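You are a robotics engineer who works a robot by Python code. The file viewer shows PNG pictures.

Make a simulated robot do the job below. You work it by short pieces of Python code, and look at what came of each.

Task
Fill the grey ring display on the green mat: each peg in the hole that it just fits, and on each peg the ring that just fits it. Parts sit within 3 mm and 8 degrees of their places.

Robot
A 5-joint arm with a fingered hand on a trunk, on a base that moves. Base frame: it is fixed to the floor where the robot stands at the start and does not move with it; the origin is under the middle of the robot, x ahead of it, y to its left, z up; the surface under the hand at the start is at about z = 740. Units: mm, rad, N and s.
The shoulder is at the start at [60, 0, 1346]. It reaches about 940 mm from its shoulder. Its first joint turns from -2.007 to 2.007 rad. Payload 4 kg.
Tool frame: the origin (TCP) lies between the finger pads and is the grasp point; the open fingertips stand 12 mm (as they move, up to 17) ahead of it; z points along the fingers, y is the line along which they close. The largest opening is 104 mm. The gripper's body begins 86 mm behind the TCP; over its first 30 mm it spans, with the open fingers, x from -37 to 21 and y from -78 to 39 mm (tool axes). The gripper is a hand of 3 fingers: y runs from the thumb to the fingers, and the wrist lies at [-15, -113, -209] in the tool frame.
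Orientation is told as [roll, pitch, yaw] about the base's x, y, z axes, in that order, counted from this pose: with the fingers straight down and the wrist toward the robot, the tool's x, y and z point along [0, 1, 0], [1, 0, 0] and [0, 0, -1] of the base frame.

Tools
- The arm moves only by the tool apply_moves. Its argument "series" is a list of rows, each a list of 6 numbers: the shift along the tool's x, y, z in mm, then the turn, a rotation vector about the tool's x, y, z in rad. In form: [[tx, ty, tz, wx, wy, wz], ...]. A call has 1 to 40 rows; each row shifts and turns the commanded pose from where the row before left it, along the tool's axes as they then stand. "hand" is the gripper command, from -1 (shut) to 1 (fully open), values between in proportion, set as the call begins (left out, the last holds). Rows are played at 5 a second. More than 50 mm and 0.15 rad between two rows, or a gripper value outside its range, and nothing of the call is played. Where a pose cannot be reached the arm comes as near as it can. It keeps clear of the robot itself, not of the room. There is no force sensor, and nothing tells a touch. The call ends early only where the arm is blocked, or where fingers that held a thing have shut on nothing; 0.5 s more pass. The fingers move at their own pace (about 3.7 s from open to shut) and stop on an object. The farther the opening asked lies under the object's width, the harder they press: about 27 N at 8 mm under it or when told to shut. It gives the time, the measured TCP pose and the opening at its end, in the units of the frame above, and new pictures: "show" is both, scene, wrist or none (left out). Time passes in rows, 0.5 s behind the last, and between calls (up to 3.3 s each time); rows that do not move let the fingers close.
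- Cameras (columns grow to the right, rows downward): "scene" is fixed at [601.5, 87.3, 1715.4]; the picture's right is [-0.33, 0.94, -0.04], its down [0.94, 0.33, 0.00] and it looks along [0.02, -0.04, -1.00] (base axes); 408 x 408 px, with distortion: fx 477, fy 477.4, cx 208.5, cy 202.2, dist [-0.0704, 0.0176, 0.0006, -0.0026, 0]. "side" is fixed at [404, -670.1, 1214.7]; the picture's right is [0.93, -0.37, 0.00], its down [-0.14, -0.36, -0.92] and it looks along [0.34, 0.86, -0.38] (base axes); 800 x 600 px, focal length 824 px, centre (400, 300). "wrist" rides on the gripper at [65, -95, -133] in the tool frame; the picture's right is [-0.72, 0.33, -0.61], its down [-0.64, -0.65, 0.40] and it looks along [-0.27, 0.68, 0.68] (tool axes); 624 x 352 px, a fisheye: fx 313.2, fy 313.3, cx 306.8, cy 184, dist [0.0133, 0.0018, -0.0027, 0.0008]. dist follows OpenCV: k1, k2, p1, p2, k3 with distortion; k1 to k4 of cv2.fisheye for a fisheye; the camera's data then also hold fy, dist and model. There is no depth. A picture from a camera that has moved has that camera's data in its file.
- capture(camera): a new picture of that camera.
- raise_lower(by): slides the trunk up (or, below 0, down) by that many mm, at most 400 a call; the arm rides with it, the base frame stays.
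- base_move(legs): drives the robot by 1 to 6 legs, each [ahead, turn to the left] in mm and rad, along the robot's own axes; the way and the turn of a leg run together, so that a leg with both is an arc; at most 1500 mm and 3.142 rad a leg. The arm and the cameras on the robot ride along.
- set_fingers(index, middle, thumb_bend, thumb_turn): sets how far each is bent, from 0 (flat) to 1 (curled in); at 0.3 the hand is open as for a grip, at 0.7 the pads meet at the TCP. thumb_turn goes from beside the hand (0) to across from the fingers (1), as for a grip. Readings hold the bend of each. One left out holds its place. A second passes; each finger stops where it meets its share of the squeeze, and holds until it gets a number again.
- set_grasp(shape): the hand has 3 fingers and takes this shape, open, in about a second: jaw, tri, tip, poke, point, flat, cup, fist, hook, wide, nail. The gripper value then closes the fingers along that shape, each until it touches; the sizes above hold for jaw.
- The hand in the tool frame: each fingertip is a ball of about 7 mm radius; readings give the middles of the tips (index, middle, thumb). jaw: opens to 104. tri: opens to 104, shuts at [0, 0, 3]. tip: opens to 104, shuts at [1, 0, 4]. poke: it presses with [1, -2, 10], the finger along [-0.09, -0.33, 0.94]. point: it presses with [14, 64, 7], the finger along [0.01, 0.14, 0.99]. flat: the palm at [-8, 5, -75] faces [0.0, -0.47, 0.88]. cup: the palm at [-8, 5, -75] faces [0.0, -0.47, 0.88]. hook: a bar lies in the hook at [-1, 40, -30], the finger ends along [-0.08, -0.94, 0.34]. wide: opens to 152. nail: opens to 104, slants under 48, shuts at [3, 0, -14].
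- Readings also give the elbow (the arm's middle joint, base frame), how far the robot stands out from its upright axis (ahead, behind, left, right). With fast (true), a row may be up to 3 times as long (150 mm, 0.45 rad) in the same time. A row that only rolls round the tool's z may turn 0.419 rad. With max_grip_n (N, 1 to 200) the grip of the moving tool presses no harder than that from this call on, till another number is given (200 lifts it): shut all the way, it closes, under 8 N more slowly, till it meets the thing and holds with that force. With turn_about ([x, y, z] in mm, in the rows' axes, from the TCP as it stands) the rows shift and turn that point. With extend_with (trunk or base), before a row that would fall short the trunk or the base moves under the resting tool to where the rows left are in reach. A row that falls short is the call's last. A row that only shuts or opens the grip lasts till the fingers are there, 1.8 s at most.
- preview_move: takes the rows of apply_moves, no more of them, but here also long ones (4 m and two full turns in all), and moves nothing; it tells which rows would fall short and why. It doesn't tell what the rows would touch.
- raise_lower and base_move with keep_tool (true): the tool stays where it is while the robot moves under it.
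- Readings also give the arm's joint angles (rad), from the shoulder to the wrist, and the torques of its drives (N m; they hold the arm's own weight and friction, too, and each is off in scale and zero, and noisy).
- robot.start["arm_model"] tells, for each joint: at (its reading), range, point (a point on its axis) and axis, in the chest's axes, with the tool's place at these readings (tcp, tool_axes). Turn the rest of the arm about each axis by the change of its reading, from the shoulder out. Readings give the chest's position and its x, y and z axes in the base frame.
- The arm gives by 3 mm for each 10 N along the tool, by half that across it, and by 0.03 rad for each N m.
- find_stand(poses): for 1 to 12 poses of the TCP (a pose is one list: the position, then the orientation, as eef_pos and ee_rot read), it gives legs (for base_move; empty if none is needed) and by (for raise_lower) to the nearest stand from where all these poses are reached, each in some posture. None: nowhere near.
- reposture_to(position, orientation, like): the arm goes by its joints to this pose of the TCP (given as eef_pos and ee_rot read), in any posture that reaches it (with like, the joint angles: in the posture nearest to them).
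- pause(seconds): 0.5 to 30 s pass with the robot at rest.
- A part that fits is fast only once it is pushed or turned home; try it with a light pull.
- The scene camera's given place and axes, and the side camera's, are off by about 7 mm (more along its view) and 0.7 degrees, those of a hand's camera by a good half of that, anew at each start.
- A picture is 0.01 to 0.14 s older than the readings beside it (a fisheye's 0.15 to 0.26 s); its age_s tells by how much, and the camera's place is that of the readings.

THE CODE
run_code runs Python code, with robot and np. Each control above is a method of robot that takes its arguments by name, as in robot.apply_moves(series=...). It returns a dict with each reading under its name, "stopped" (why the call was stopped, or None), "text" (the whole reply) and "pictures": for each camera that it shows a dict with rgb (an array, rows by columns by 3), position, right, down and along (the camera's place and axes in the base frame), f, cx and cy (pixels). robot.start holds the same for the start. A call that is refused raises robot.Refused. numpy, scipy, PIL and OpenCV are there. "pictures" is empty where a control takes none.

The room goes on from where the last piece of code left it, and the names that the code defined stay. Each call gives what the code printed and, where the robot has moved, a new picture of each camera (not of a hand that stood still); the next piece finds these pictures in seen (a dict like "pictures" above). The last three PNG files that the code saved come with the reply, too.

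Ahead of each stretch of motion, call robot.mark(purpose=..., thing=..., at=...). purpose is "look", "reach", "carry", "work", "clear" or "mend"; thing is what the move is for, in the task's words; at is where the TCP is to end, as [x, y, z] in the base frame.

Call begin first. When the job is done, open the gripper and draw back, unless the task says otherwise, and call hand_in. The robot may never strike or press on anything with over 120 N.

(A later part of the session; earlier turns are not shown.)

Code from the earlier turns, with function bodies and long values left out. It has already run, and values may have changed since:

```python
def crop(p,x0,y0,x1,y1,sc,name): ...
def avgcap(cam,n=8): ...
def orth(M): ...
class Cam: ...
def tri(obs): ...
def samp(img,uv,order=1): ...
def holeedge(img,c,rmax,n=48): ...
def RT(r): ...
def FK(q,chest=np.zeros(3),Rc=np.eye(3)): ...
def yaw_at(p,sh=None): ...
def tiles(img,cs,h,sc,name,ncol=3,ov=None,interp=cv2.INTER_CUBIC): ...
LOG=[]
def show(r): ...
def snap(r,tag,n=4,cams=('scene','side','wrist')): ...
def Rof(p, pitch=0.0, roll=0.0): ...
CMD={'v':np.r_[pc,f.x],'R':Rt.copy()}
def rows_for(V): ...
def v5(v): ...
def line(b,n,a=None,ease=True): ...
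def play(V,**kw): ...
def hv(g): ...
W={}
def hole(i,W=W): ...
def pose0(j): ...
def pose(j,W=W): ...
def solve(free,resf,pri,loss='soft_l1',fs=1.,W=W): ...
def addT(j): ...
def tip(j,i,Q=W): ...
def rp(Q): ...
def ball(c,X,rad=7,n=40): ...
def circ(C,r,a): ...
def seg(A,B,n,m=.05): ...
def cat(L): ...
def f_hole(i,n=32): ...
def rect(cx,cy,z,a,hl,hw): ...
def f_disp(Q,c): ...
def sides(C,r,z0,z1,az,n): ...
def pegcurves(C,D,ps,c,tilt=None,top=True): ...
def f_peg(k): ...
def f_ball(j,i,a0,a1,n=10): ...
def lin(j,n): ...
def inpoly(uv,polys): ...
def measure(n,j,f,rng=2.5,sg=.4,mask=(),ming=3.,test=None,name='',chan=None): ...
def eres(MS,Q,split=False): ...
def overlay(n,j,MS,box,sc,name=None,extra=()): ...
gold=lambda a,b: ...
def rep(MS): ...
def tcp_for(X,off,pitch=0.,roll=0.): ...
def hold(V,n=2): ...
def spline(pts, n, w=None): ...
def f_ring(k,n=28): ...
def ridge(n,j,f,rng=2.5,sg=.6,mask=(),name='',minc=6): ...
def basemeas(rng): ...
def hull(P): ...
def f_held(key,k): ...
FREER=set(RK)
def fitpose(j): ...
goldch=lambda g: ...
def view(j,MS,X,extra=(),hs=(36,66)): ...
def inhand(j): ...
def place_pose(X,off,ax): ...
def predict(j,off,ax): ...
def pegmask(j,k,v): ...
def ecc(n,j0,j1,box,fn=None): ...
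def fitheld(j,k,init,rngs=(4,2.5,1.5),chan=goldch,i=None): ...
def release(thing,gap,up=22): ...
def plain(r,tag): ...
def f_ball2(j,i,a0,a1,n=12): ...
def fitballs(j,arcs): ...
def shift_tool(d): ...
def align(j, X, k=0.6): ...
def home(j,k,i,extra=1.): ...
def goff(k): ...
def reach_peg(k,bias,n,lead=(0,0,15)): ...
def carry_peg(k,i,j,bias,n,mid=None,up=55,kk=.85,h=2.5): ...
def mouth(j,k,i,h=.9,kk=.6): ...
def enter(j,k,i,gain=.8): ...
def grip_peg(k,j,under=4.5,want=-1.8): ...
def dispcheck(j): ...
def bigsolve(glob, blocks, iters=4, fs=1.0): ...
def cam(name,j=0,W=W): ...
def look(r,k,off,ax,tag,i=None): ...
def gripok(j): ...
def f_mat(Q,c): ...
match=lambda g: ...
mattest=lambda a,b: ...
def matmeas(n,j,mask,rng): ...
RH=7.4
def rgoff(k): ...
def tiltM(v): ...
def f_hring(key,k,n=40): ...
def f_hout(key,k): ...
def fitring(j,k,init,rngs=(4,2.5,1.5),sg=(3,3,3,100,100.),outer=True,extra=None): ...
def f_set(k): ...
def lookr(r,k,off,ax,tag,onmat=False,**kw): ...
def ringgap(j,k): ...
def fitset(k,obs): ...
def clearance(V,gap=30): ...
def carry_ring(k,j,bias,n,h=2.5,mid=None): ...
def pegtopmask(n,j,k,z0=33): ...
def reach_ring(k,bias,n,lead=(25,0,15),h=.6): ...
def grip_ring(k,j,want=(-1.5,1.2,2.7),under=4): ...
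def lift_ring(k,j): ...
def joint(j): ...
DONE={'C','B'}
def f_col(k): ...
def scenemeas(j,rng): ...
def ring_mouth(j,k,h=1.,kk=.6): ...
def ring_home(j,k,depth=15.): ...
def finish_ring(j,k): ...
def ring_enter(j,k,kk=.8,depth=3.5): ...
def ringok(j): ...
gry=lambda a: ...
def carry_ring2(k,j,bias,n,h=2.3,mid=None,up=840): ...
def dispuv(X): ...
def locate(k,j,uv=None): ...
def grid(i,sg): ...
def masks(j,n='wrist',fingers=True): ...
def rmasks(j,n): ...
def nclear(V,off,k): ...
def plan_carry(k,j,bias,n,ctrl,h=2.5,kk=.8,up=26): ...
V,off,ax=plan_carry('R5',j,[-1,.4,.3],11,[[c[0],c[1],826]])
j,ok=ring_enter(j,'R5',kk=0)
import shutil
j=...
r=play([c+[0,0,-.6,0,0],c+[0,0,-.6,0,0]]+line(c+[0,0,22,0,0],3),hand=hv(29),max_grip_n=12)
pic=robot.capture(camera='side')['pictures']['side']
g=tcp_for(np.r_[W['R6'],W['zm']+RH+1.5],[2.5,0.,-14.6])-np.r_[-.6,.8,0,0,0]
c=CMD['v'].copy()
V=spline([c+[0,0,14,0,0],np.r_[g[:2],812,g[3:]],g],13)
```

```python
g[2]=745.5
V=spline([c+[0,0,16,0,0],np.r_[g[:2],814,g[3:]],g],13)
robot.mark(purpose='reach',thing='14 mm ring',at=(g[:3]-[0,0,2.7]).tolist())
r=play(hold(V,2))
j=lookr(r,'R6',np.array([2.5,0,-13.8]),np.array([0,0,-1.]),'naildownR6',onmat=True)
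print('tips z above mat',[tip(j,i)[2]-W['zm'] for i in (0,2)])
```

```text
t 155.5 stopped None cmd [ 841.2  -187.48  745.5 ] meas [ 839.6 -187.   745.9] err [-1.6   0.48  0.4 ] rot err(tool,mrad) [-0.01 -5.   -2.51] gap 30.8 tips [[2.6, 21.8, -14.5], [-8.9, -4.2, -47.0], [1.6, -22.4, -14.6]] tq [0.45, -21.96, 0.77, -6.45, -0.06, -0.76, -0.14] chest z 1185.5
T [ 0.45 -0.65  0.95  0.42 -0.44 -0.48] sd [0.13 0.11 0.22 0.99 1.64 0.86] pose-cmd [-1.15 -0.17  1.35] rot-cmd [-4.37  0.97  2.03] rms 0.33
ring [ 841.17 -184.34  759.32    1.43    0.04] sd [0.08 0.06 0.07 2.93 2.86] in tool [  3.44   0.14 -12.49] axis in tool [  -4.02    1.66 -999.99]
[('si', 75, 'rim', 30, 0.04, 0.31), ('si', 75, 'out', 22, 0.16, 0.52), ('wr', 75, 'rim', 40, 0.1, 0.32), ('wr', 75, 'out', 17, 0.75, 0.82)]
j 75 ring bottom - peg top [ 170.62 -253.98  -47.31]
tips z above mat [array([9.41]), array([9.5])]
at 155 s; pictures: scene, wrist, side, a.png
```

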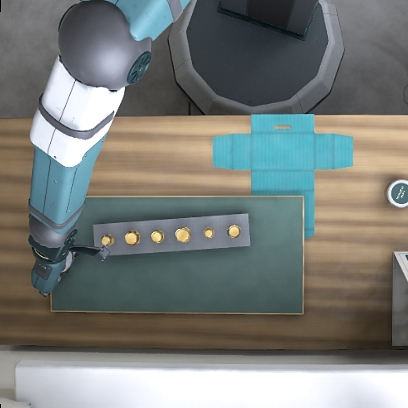

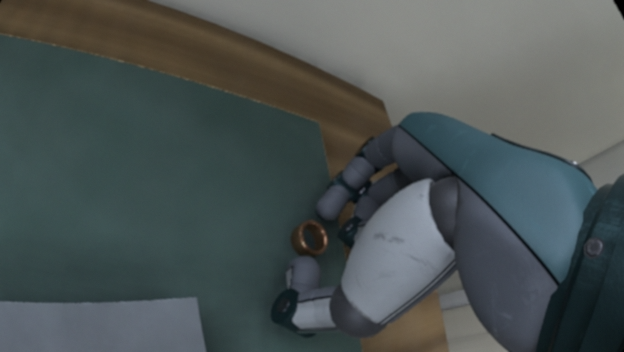

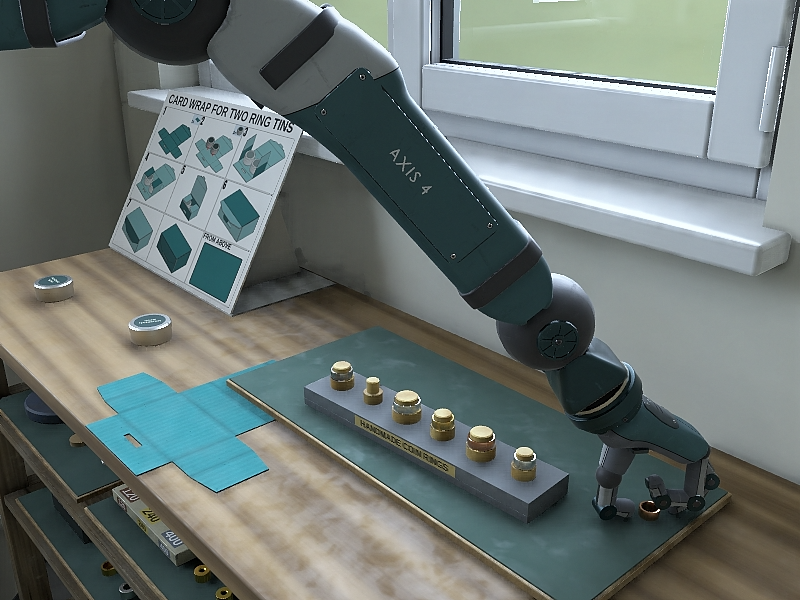

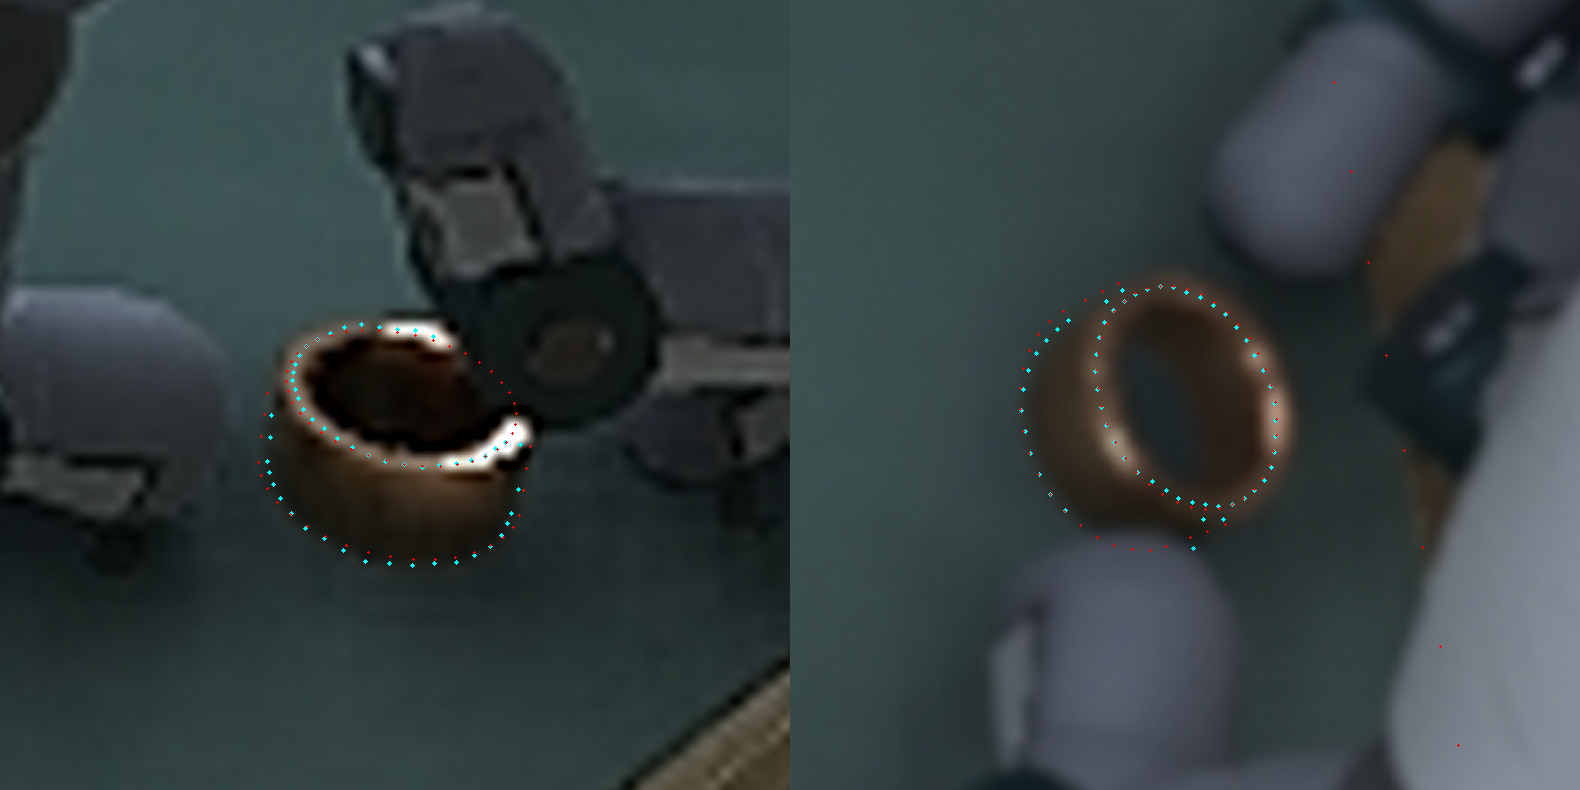

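```python
r=play(hold([shift_tool([.8,0,3.6])],2))
j=lookr(r,'R6',np.array([2.6,0,-15.5]),np.array([0,0,-1.]),'nailsetR6',onmat=True)
off,ax=inhand(j)
if off[2]<-15.1 and abs(off[0]-2.7)<.9:
    r=play([CMD['v']]*3,hand=-1,max_grip_n=5)
    ft=np.array(r['fingertips']); j=lookr(r,'R6',np.array([2.9,(ft[0,1]+ft[2,1])/2+.9,-15.5]),np.array([0,0,-1.]),'nailgripR6')
```

```text
t 156.5 stopped None cmd [ 841.43 -186.72  741.9 ] meas [ 840.3 -187.1  743.6] err [-1.13 -0.38  1.7 ] rot err(tool,mrad) [-2.   -4.   -1.38] gap 29.4 tips [[2.6, 21.8, -14.5], [-8.9, -4.2, -47.0], [1.6, -22.4, -14.6]] tq [-0.28, -19.48, 0.41, -4.52, -0.07, -0.25, -0.05] chest z 1185.5
T [-0.28  0.55  0.6  -0.35 -1.18 -0.73] sd [0.14 0.12 0.22 1.01 1.65 0.88] pose-cmd [-1.41  0.17  2.3 ] rot-cmd [-4.76 -1.97  0.65] rms 0.4
ring [ 841.08 -184.39  759.38    0.62   -0.61] sd [0.08 0.06 0.08 2.91 2.86] in tool [  2.31   0.47 -15.19] axis in tool [  -4.42    4.   -999.98]
[('si', 76, 'rim', 27, 0.0, 0.3), ('si', 76, 'out', 20, 0.1, 0.5), ('wr', 76, 'rim', 40, 0.15, 0.28), ('wr', 76, 'out', 16, 0.45, 0.56)]
j 76 ring bottom - peg top [ 170.54 -254.04  -47.25]
t 158.4 stopped None cmd [ 841.43 -186.72  741.9 ] meas [ 840.4 -187.1  743.5] err [-1.03 -0.38  1.6 ] rot err(tool,mrad) [-2.   -4.   -1.38] gap 14.0 tips [[2.1, 13.5, -13.5], [-8.5, -2.4, -55.6], [1.6, -15.9, -15.3]] tq [0.48, -19.8, 0.34, -5.25, -0.06, -0.23, -0.13] chest z 1185.5
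T [-0.19  0.69  0.83 -0.52 -0.89 -0.11] sd [0.13 0.12 0.21 0.99 1.62 0.88] pose-cmd [-1.23  0.31  2.43] rot-cmd [-4.92 -1.69  1.28] rms 0.37
ring [ 840.26 -184.55  759.55   36.22   -7.24] sd [ 0.12  0.07  0.09 16.25  9.31] in tool [  1.73  -0.42 -15.23] axis in tool [  -1.01   39.79 -999.21]
[('si', 77, 'rim', 20, -0.08, 0.23), ('si', 77, 'out', 15, -0.41, 0.45), ('wr', 77, 'rim', 23, -0.02, 0.19), ('wr', 77, 'out', 11, 0.65, 0.34)]
j 77 ring bottom - peg top [ 169.44 -254.14  -47.07]
at 158 s; pictures: scene, wrist, side, a.png
```

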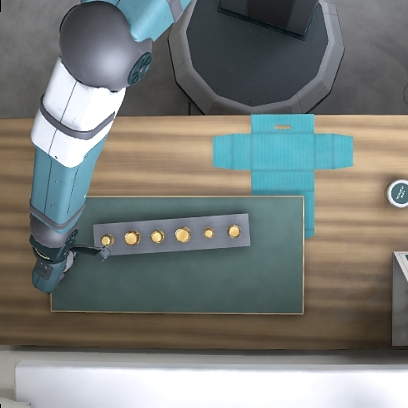

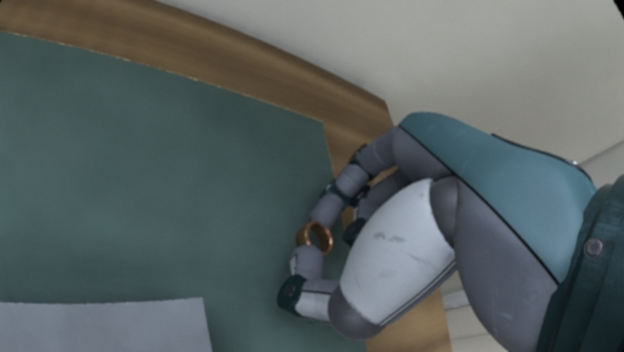

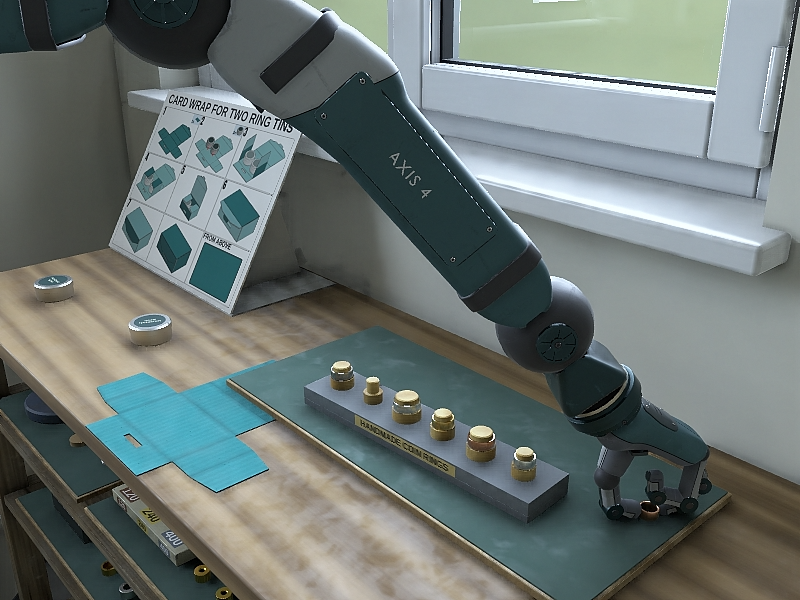

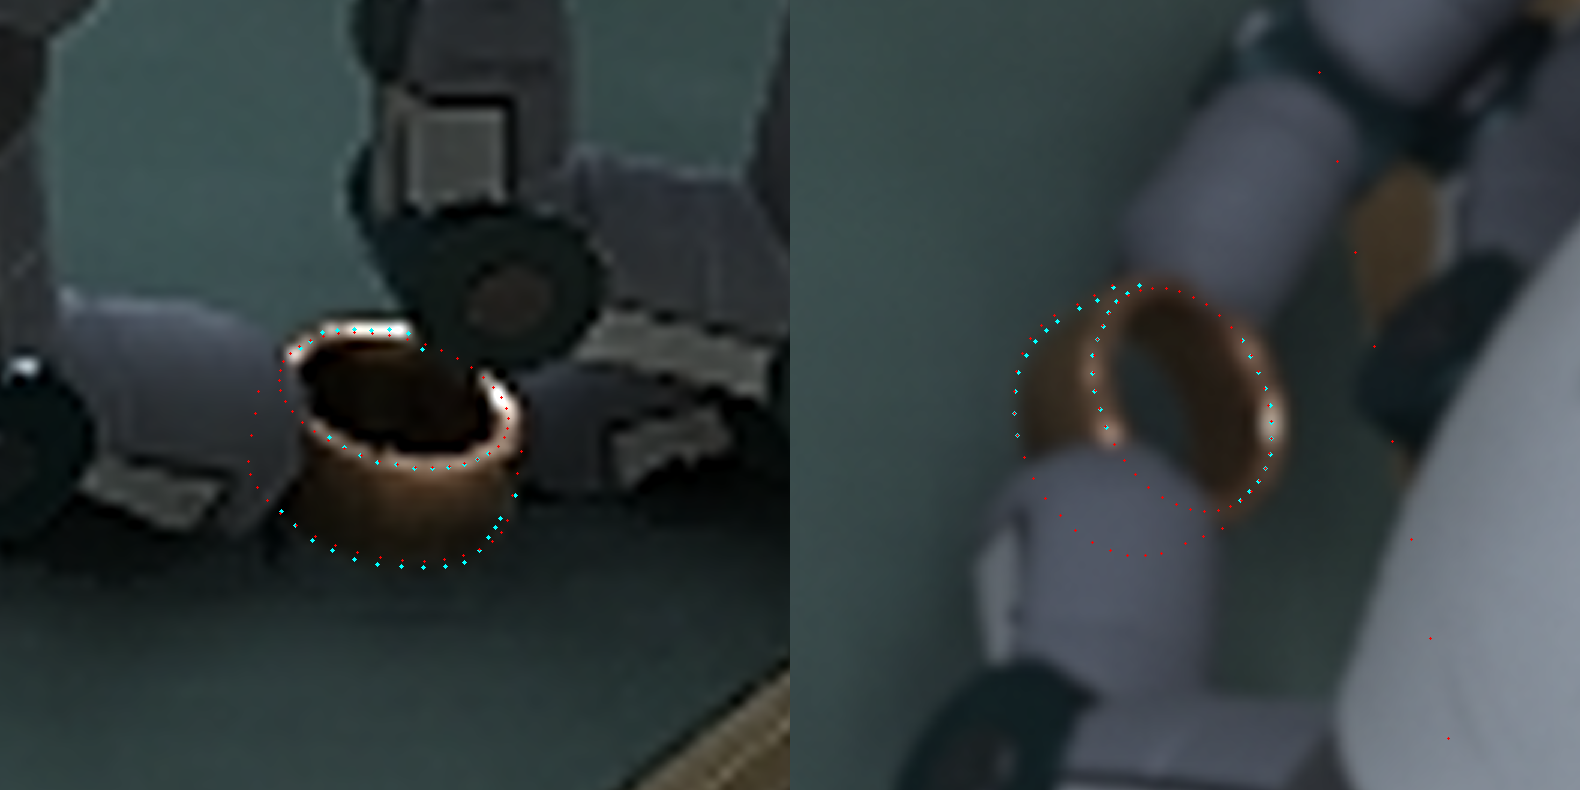

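```python
off,ax=inhand(j)
top=W['SE']+[0,0,W['ps'][5]]
tgt=place_pose(top+[0,0,7.7-14],off,np.array([0,0,-1.]))
robot.mark(purpose='carry',thing='14 mm ring',at=tgt[:3].tolist())
c=CMD['v'].copy()
r=play(hold([c+[0,0,7,0,0],c+[0,0,15,0,0]],2))
j=lookr(r,'R6',off,ax,'nailliftR6')
c=CMD['v']
V,off,ax=plan_carry('R6',j,[-1.1,.3,.3],20,[[c[0]-4,c[1]+22,815],[790,30,812]],up=30)
print(np.array(V))
```

```text
t 159.3 stopped None cmd [ 841.43 -186.72  756.9 ] meas [ 840.2 -186.4  757.6] err [-1.23  0.32  0.7 ] rot err(tool,mrad) [ 1.   -2.   -2.39] gap 13.6 tips [[2.9, 13.0, -13.2], [-8.5, -3.0, -56.8], [1.6, -15.9, -15.3]] tq [0.62, -21.19, 0.78, -7.22, 0.04, -0.56, -0.1] chest z 1185.5
T [ 0.16  0.56  0.87 -2.   -1.54 -0.44] sd [0.12 0.12 0.23 1.07 1.69 0.86] pose-cmd [-1.07  0.88  1.57] rot-cmd [-3.64 -0.02  1.94] rms 0.31
ring [ 840.34 -184.04  773.46   82.88  -19.11] sd [ 0.12  0.08  0.1  17.64 10.15] in tool [  1.67  -0.51 -15.  ] axis in tool [   1.44   85.85 -996.31]
[('si', 78, 'rim', 18, -0.19, 0.45), ('si', 78, 'out', 17, -0.07, 0.32), ('wr', 78, 'rim', 22, -0.07, 0.17), ('wr', 78, 'out', 10, 0.46, 0.21)]
j 78 ring bottom - peg top [ 169.17 -253.54  -33.14]
tgt [673.33  67.86 793.9   -0.07   0.  ] clear (np.float64(6.290577722677199), np.float64(19.31519297567729)) max step 23.789057038360284
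[[ 841.05 -184.77  761.02   -0.      0.  ]
 [ 839.95 -179.82  767.71   -0.      0.  ]
 [ 837.74 -171.02  775.28   -0.      0.  ]
 [ 834.2  -158.59  782.52   -0.      0.  ]
 [ 829.29 -143.22  788.96   -0.01    0.  ]
 [ 822.99 -125.61  794.52   -0.01    0.  ]
 [ 815.29 -106.39  799.22   -0.01    0.  ]
 [ 806.24  -86.16  803.14   -0.02    0.  ]
 [ 795.87  -65.47  806.35   -0.02    0.  ]
 [ 784.28  -44.85  808.89   -0.03    0.  ]
 [ 771.62  -24.81  810.8    -0.03    0.  ]
 [ 758.07   -5.82  812.11   -0.04    0.  ]
 [ 743.92   11.67  812.8    -0.04    0.  ]
 [ 729.5    27.24  812.83   -0.05    0.  ]
 [ 715.27   40.58  812.14   -0.05    0.  ]
 [ 701.77   51.41  810.57   -0.06    0.  ]
 [ 689.69   59.57  807.93   -0.06    0.  ]
 [ 680.01   64.96  803.86   -0.07    0.  ]
 [ 674.39   67.47  798.29   -0.07    0.  ]
 [ 673.33   67.86  793.9    -0.07    0.  ]]
at 159 s; pictures: scene, wrist, side, a.png
```

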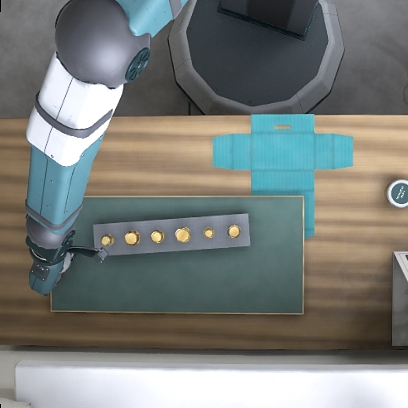

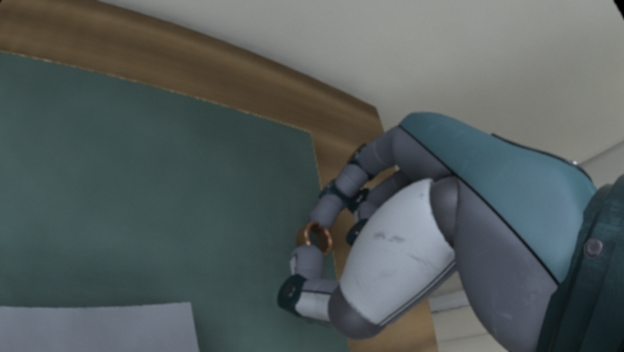

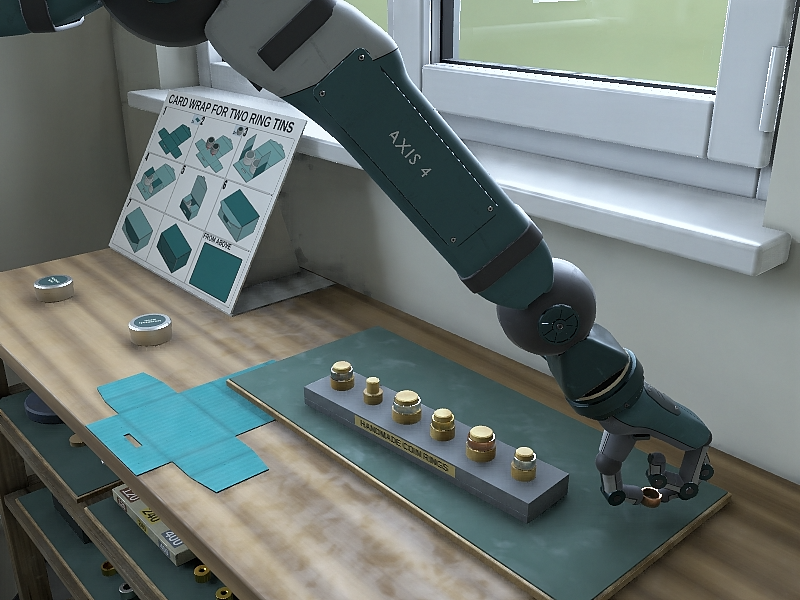

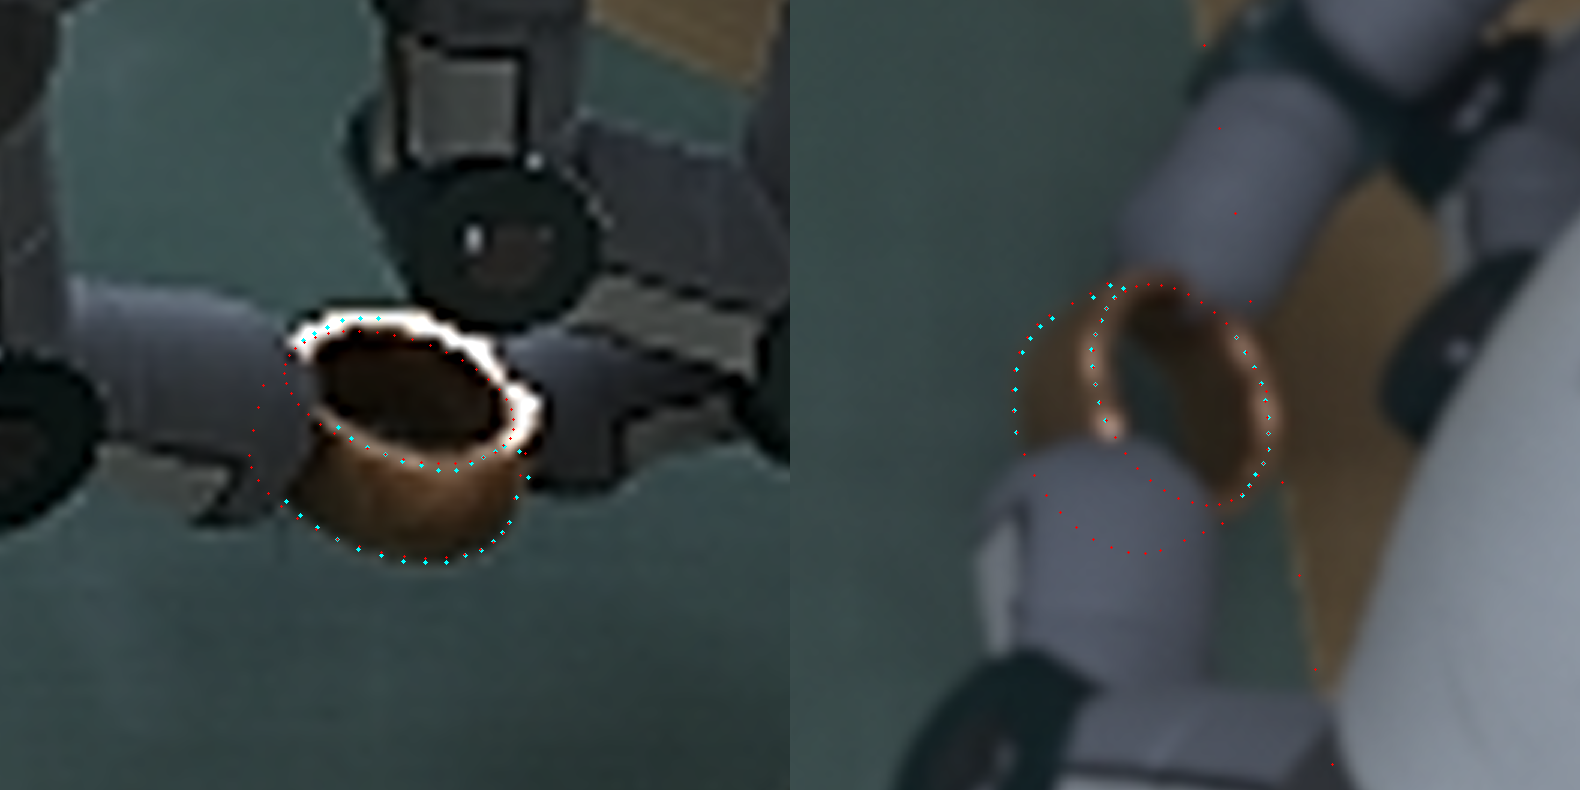

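```python
V,off,ax=plan_carry('R6',j,[-1.1,.3,.3],20,[[c[0]-4,c[1]+22,815],[790,30,812]],up=30,kk=.7)
pv=robot.preview_move(series=rows_for(V)[0]); print(pv['text'] if isinstance(pv,dict) else pv)
```

```text
tgt [673.2   67.85 793.89  -0.06   0.  ] clear (np.float64(6.455058791054512), np.float64(19.34156062529337)) max step 23.794030436943913
every row is in reach
fingertips at the last pose, as now bent (base frame): [[684.0, 72.0, 808.0], [667.0, 58.0, 851.0], [655.0, 68.0, 808.0]]
at 159 s; pictures: scene, wrist, side
```

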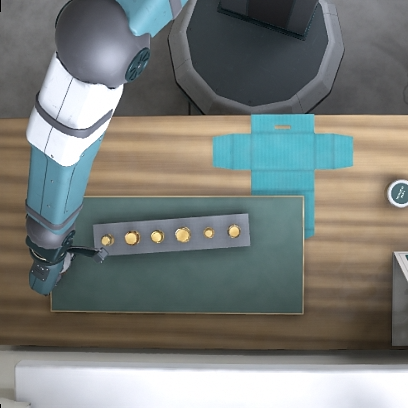

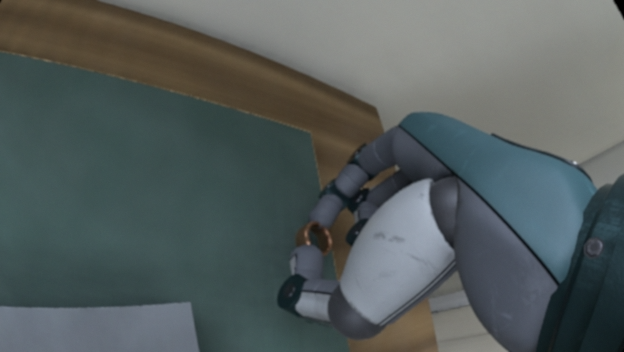

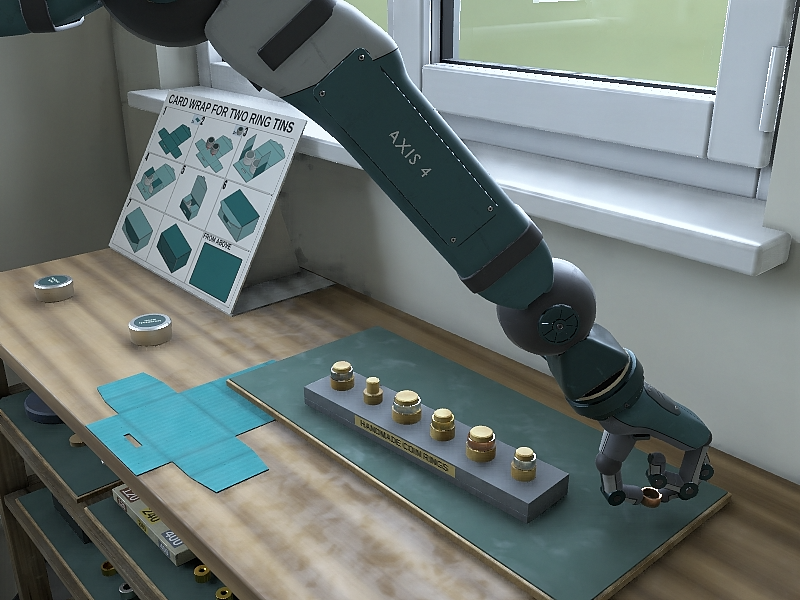

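```python
r=play(hold(V,3)); j=lookr(r,'R6',off,ax,'aboveR6')
```

```text
t 164.0 stopped None cmd [673.2   67.85 793.89] meas [672.4  68.5 794.4] err [-0.8   0.65  0.51] rot err(tool,mrad) [4.01 3.83 2.8 ] gap 13.2 tips [[3.4, 13.9, -13.2], [-8.5, -3.0, -56.8], [3.3, -14.7, -14.6]] tq [0.64, -16.25, 0.86, -3.23, -0.09, -0.68, -0.11] chest z 1185.5
T [-0.22  0.28 -0.46 -1.36  3.55  0.65] sd [0.05 0.05 0.1  0.48 0.78 0.35] pose-cmd [-1.02  0.93  0.05] rot-cmd [ 2.2   7.94 -1.92] rms 0.65
ring [670.62  70.67 808.86   7.89 -42.45] sd [ 0.15  0.08  0.1  18.01 12.08] in tool [  2.09  -0.59 -14.96] axis in tool [ -39.02   55.97 -997.67]
[('si', 79, 'rim', 21, -0.07, 0.24), ('si', 79, 'out', 15, -0.18, 0.42), ('wr', 79, 'rim', 21, -0.06, 0.37), ('wr', 79, 'out', 10, 0.54, 0.17)]
j 79 ring bottom - peg top [0.02 1.35 2.23]
at 164 s; pictures: scene, wrist, side, a.png
```

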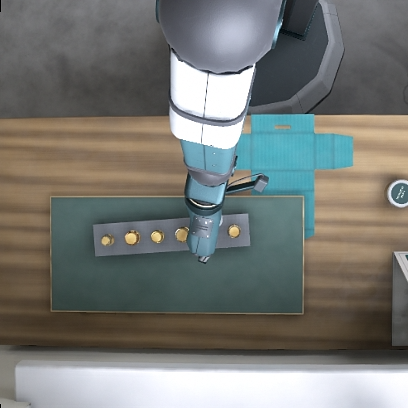

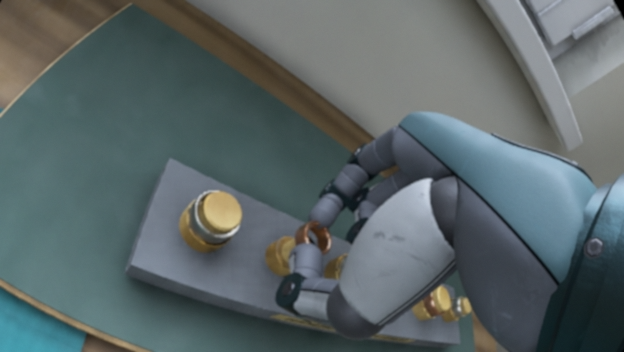

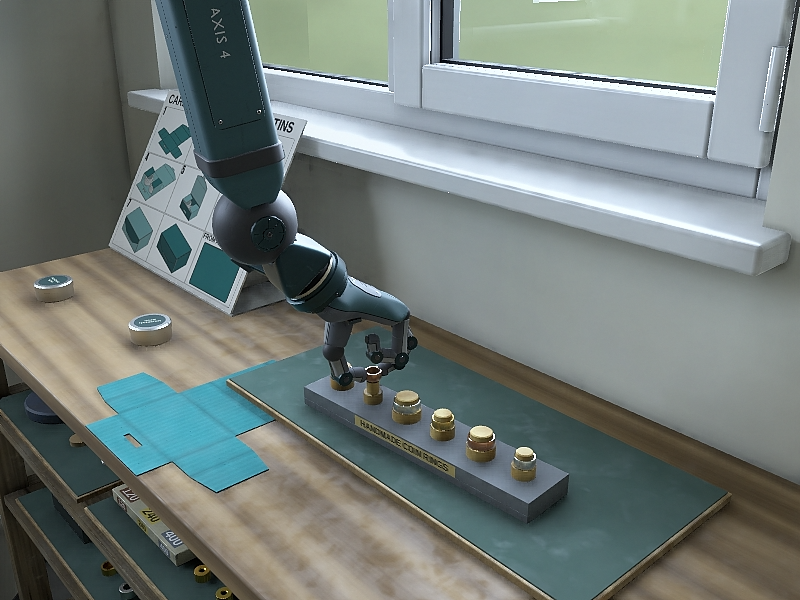

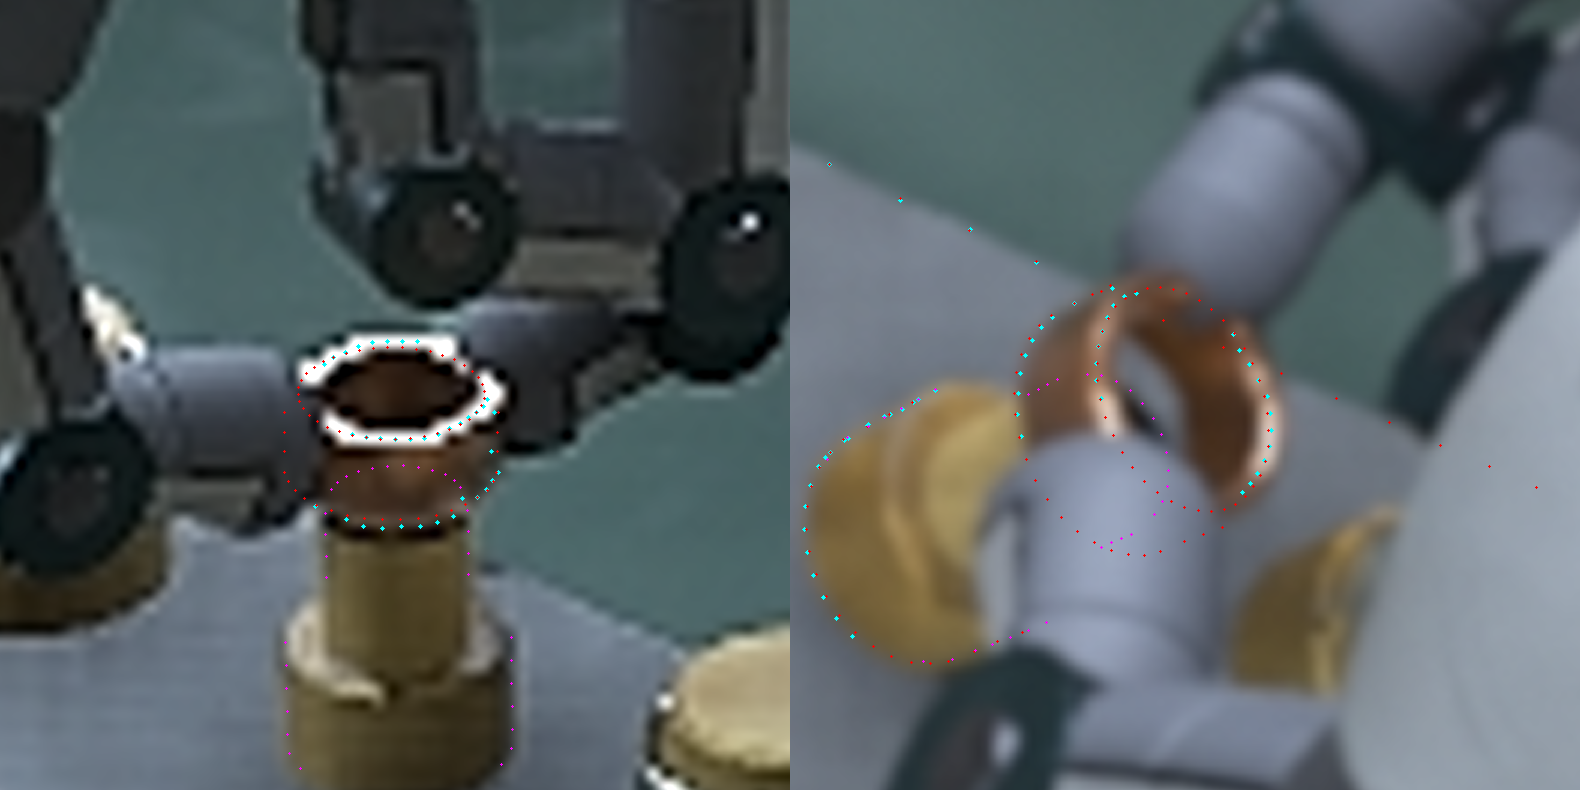

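```python
j,ok=ring_enter(j,'R6',kk=0); print(ok)
shutil.copy('a.png','b.png')
if ok: j=ring_home(j,'R6',depth=15)
```

```text
[-0.08 -1.03 -0.73 -0.    0.  ]
t 165.1 stopped None cmd [673.12  66.82 788.16] meas [669.7  68.  788.4] err [-3.42  1.18  0.24] rot err(tool,mrad) [ 6.02  0.   -0.14] gap 13.2 tips [[3.4, 13.9, -13.4], [-8.5, -3.0, -56.8], [3.3, -14.7, -14.6]] tq [1.01, -17.11, 0.59, -2.83, 0.03, -0.69, -0.15] chest z 1185.5
T [ 1.49 -0.61 -0.16  1.3   3.05 -1.17] sd [0.05 0.04 0.1  0.54 0.75 0.37] pose-cmd [-1.93  0.57  0.08] rot-cmd [ 0.71  9.04 -1.02] rms 0.54
ring [669.69  69.55 803.39  41.33 -30.52] sd [ 0.16  0.08  0.1  19.27 12.72] in tool [  2.33  -0.51 -15.18] axis in tool [ -31.78   89.12 -995.51]
[('si', 80, 'rim', 22, 0.01, 0.33), ('si', 80, 'out', 15, -0.31, 0.38), ('wr', 80, 'rim', 21, 0.07, 0.54), ('wr', 80, 'out', 10, 0.42, 0.24)]
j 80 ring bottom - peg top [-1.17  0.13 -3.24]
True
t 166.1 stopped None cmd [673.82  66.74 776.4 ] meas [671.   68.4 778.6] err [-2.82  1.66  2.2 ] rot err(tool,mrad) [ 6.02 -0.04  0.57] gap 13.7 tips [[3.7, 13.9, -14.2], [-8.5, -3.0, -56.8], [3.3, -14.7, -14.6]] tq [1.19, -14.65, 0.43, -3.69, 0.0, -0.61, -0.13] chest z 1185.3
T [ 1.11 -1.5   0.31  0.43  3.06 -0.81] sd [0.05 0.04 0.11 0.64 0.74 0.38] pose-cmd [-1.72  0.16  2.51] rot-cmd [-0.16  9.05 -1.37] rms 0.58
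ring [670.59  69.12 793.86  41.07 -29.44] sd [0.09 0.09 0.13 4.96 4.9 ] in tool [  2.38  -0.53 -14.99] axis in tool [ -31.52   88.9  -995.54]
[('si', 81, 'rim', 13, 0.07, 0.15), ('si', 81, 'out', 10, -0.38, 0.51), ('wr', 81, 'rim', 1, -0.0, 0.0), ('wr', 81, 'out', 8, -1.83, 1.08)]
j 81 ring bottom - peg top [ -0.26  -0.3  -12.77]
at 166 s; pictures: scene, wrist, side, b.png, a.png
```

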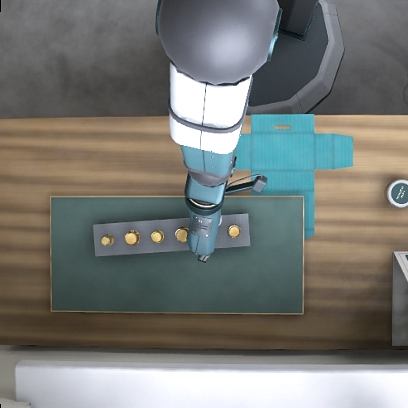

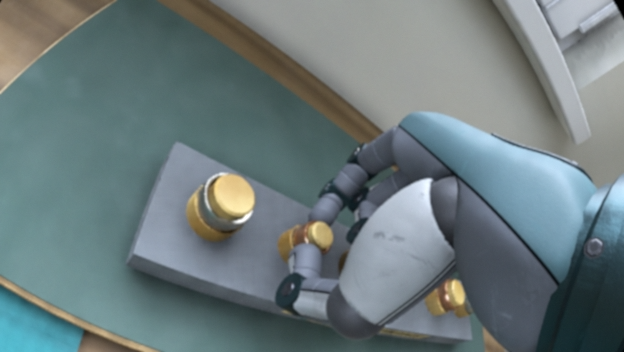

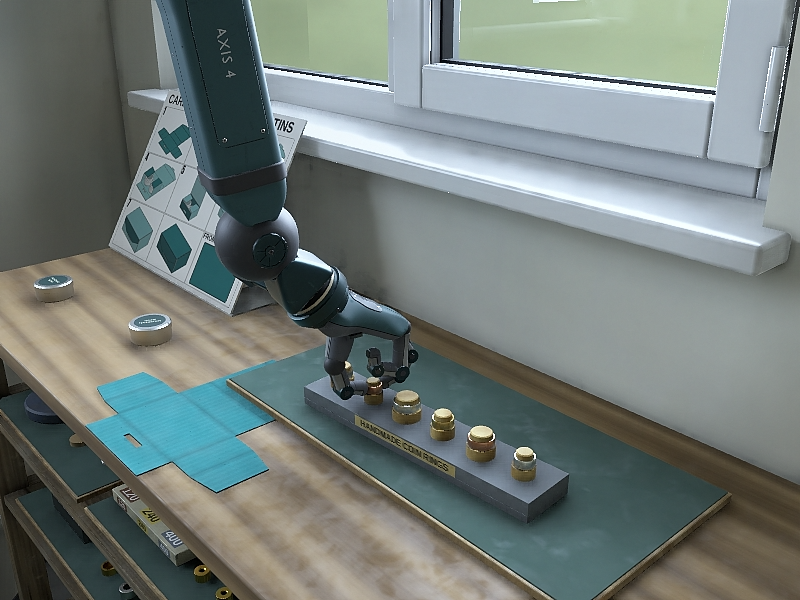

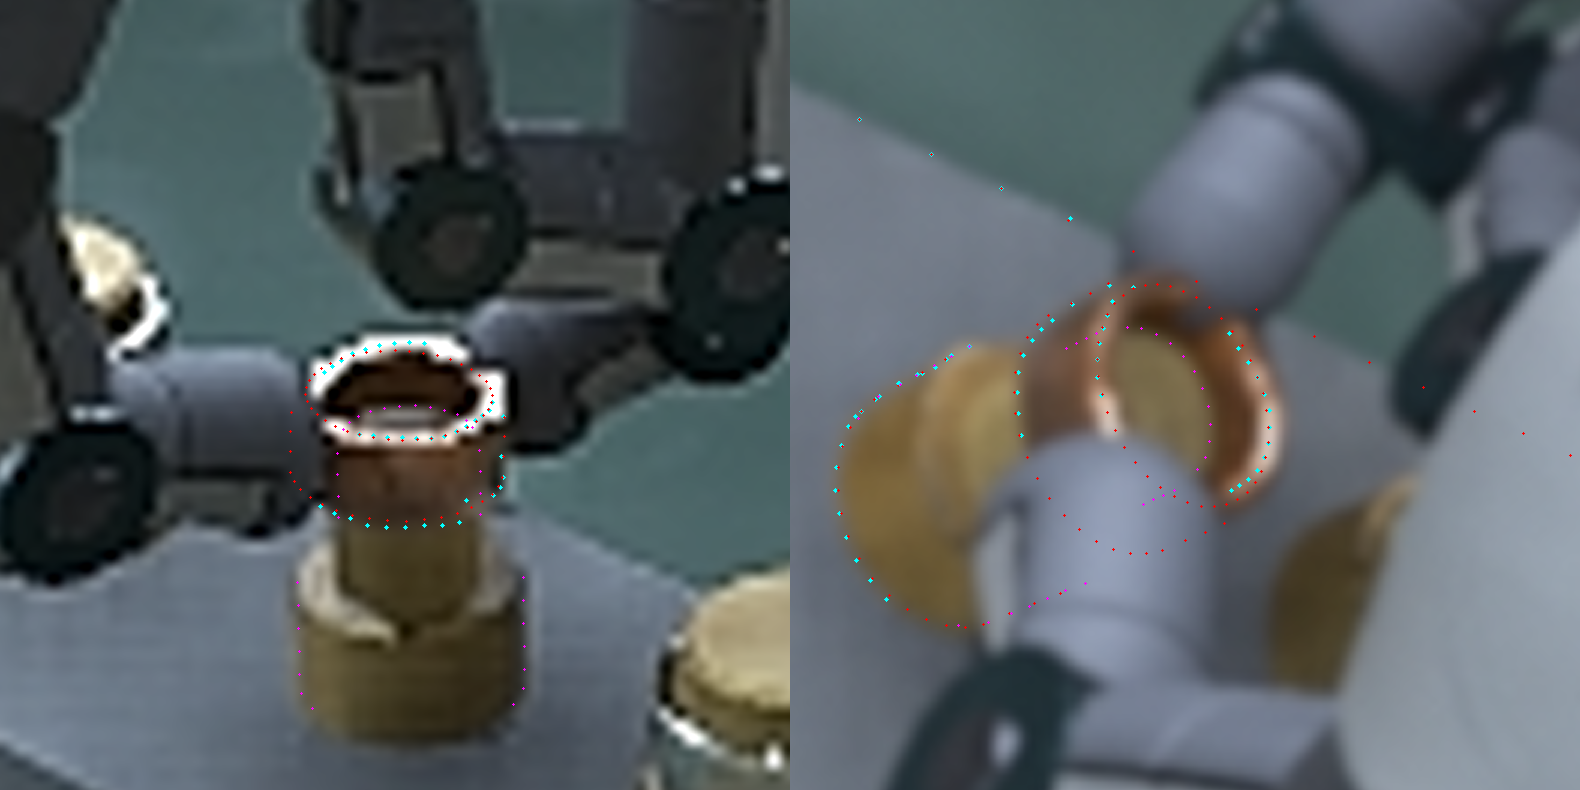

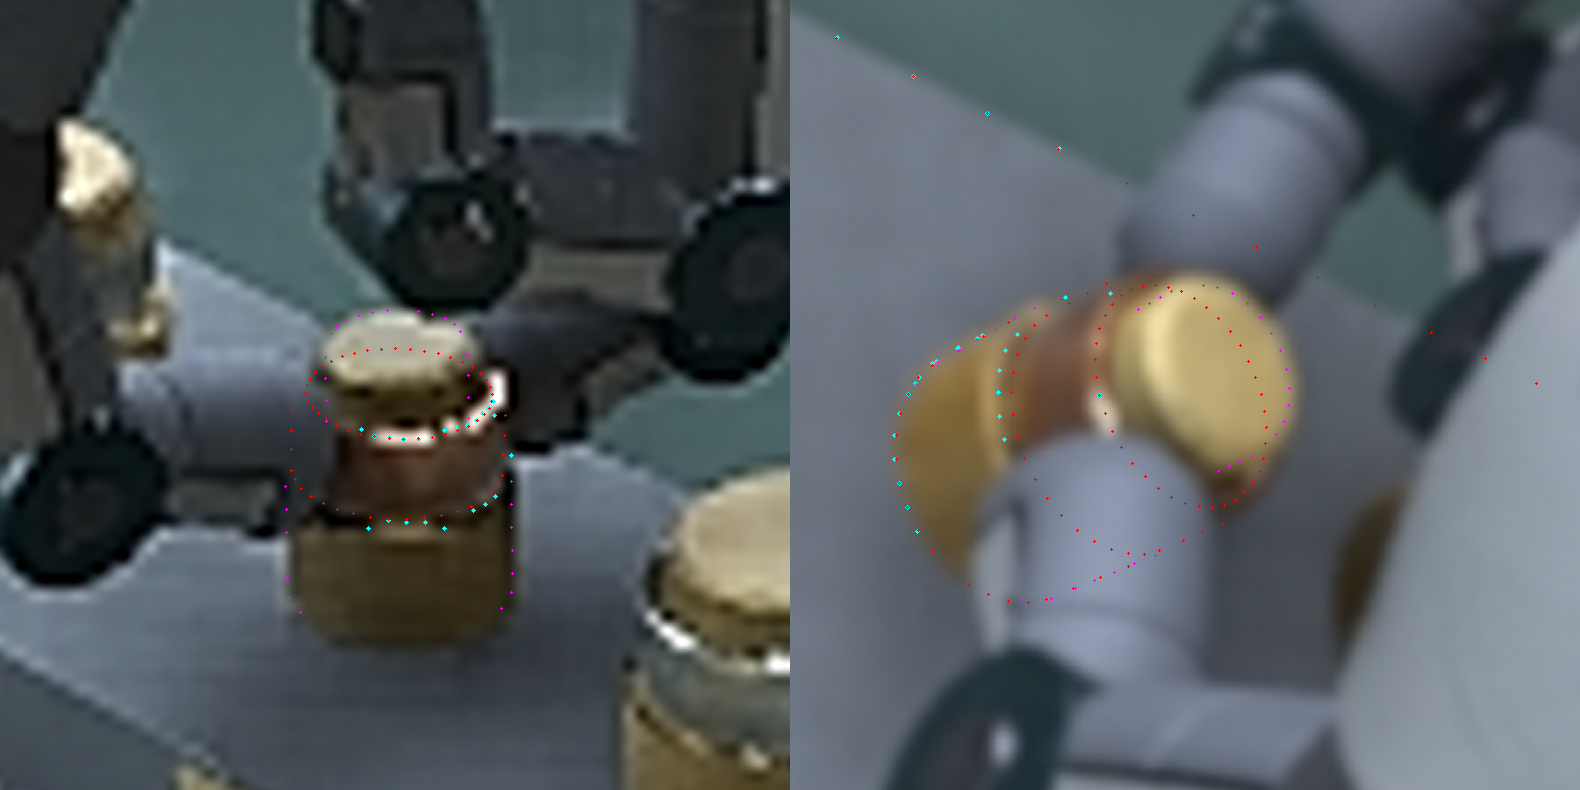

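```python
c=CMD['v'].copy(); robot.mark(purpose='clear',thing='14 mm ring',at=[615.,58.,900.])
r=play([c+[0,0,-.4,0,0],c+[0,0,-.4,0,0]]+line(c+[0,0,26,0,0],3),hand=hv(32),max_grip_n=12)
DONE.add('E')
snap(r,'relR6'); j=len(LOG)-1
crop(LOG[j]['side'],320,345,560,495,6,'b.png')
```

```text
t 168.2 stopped None cmd [673.82  66.74 802.4 ] meas [673.4  65.9 802.8] err [-0.42 -0.84  0.4 ] rot err(tool,mrad) [ 6.02 -0.04  0.57] gap 32.9 tips [[2.3, 23.3, -13.8], [-9.0, -3.6, -48.5], [2.3, -23.7, -14.3]] tq [0.47, -16.03, 0.55, -3.29, -0.01, -0.64, -0.15] chest z 1185.5
at 168 s; pictures: scene, wrist, side, b.png
```

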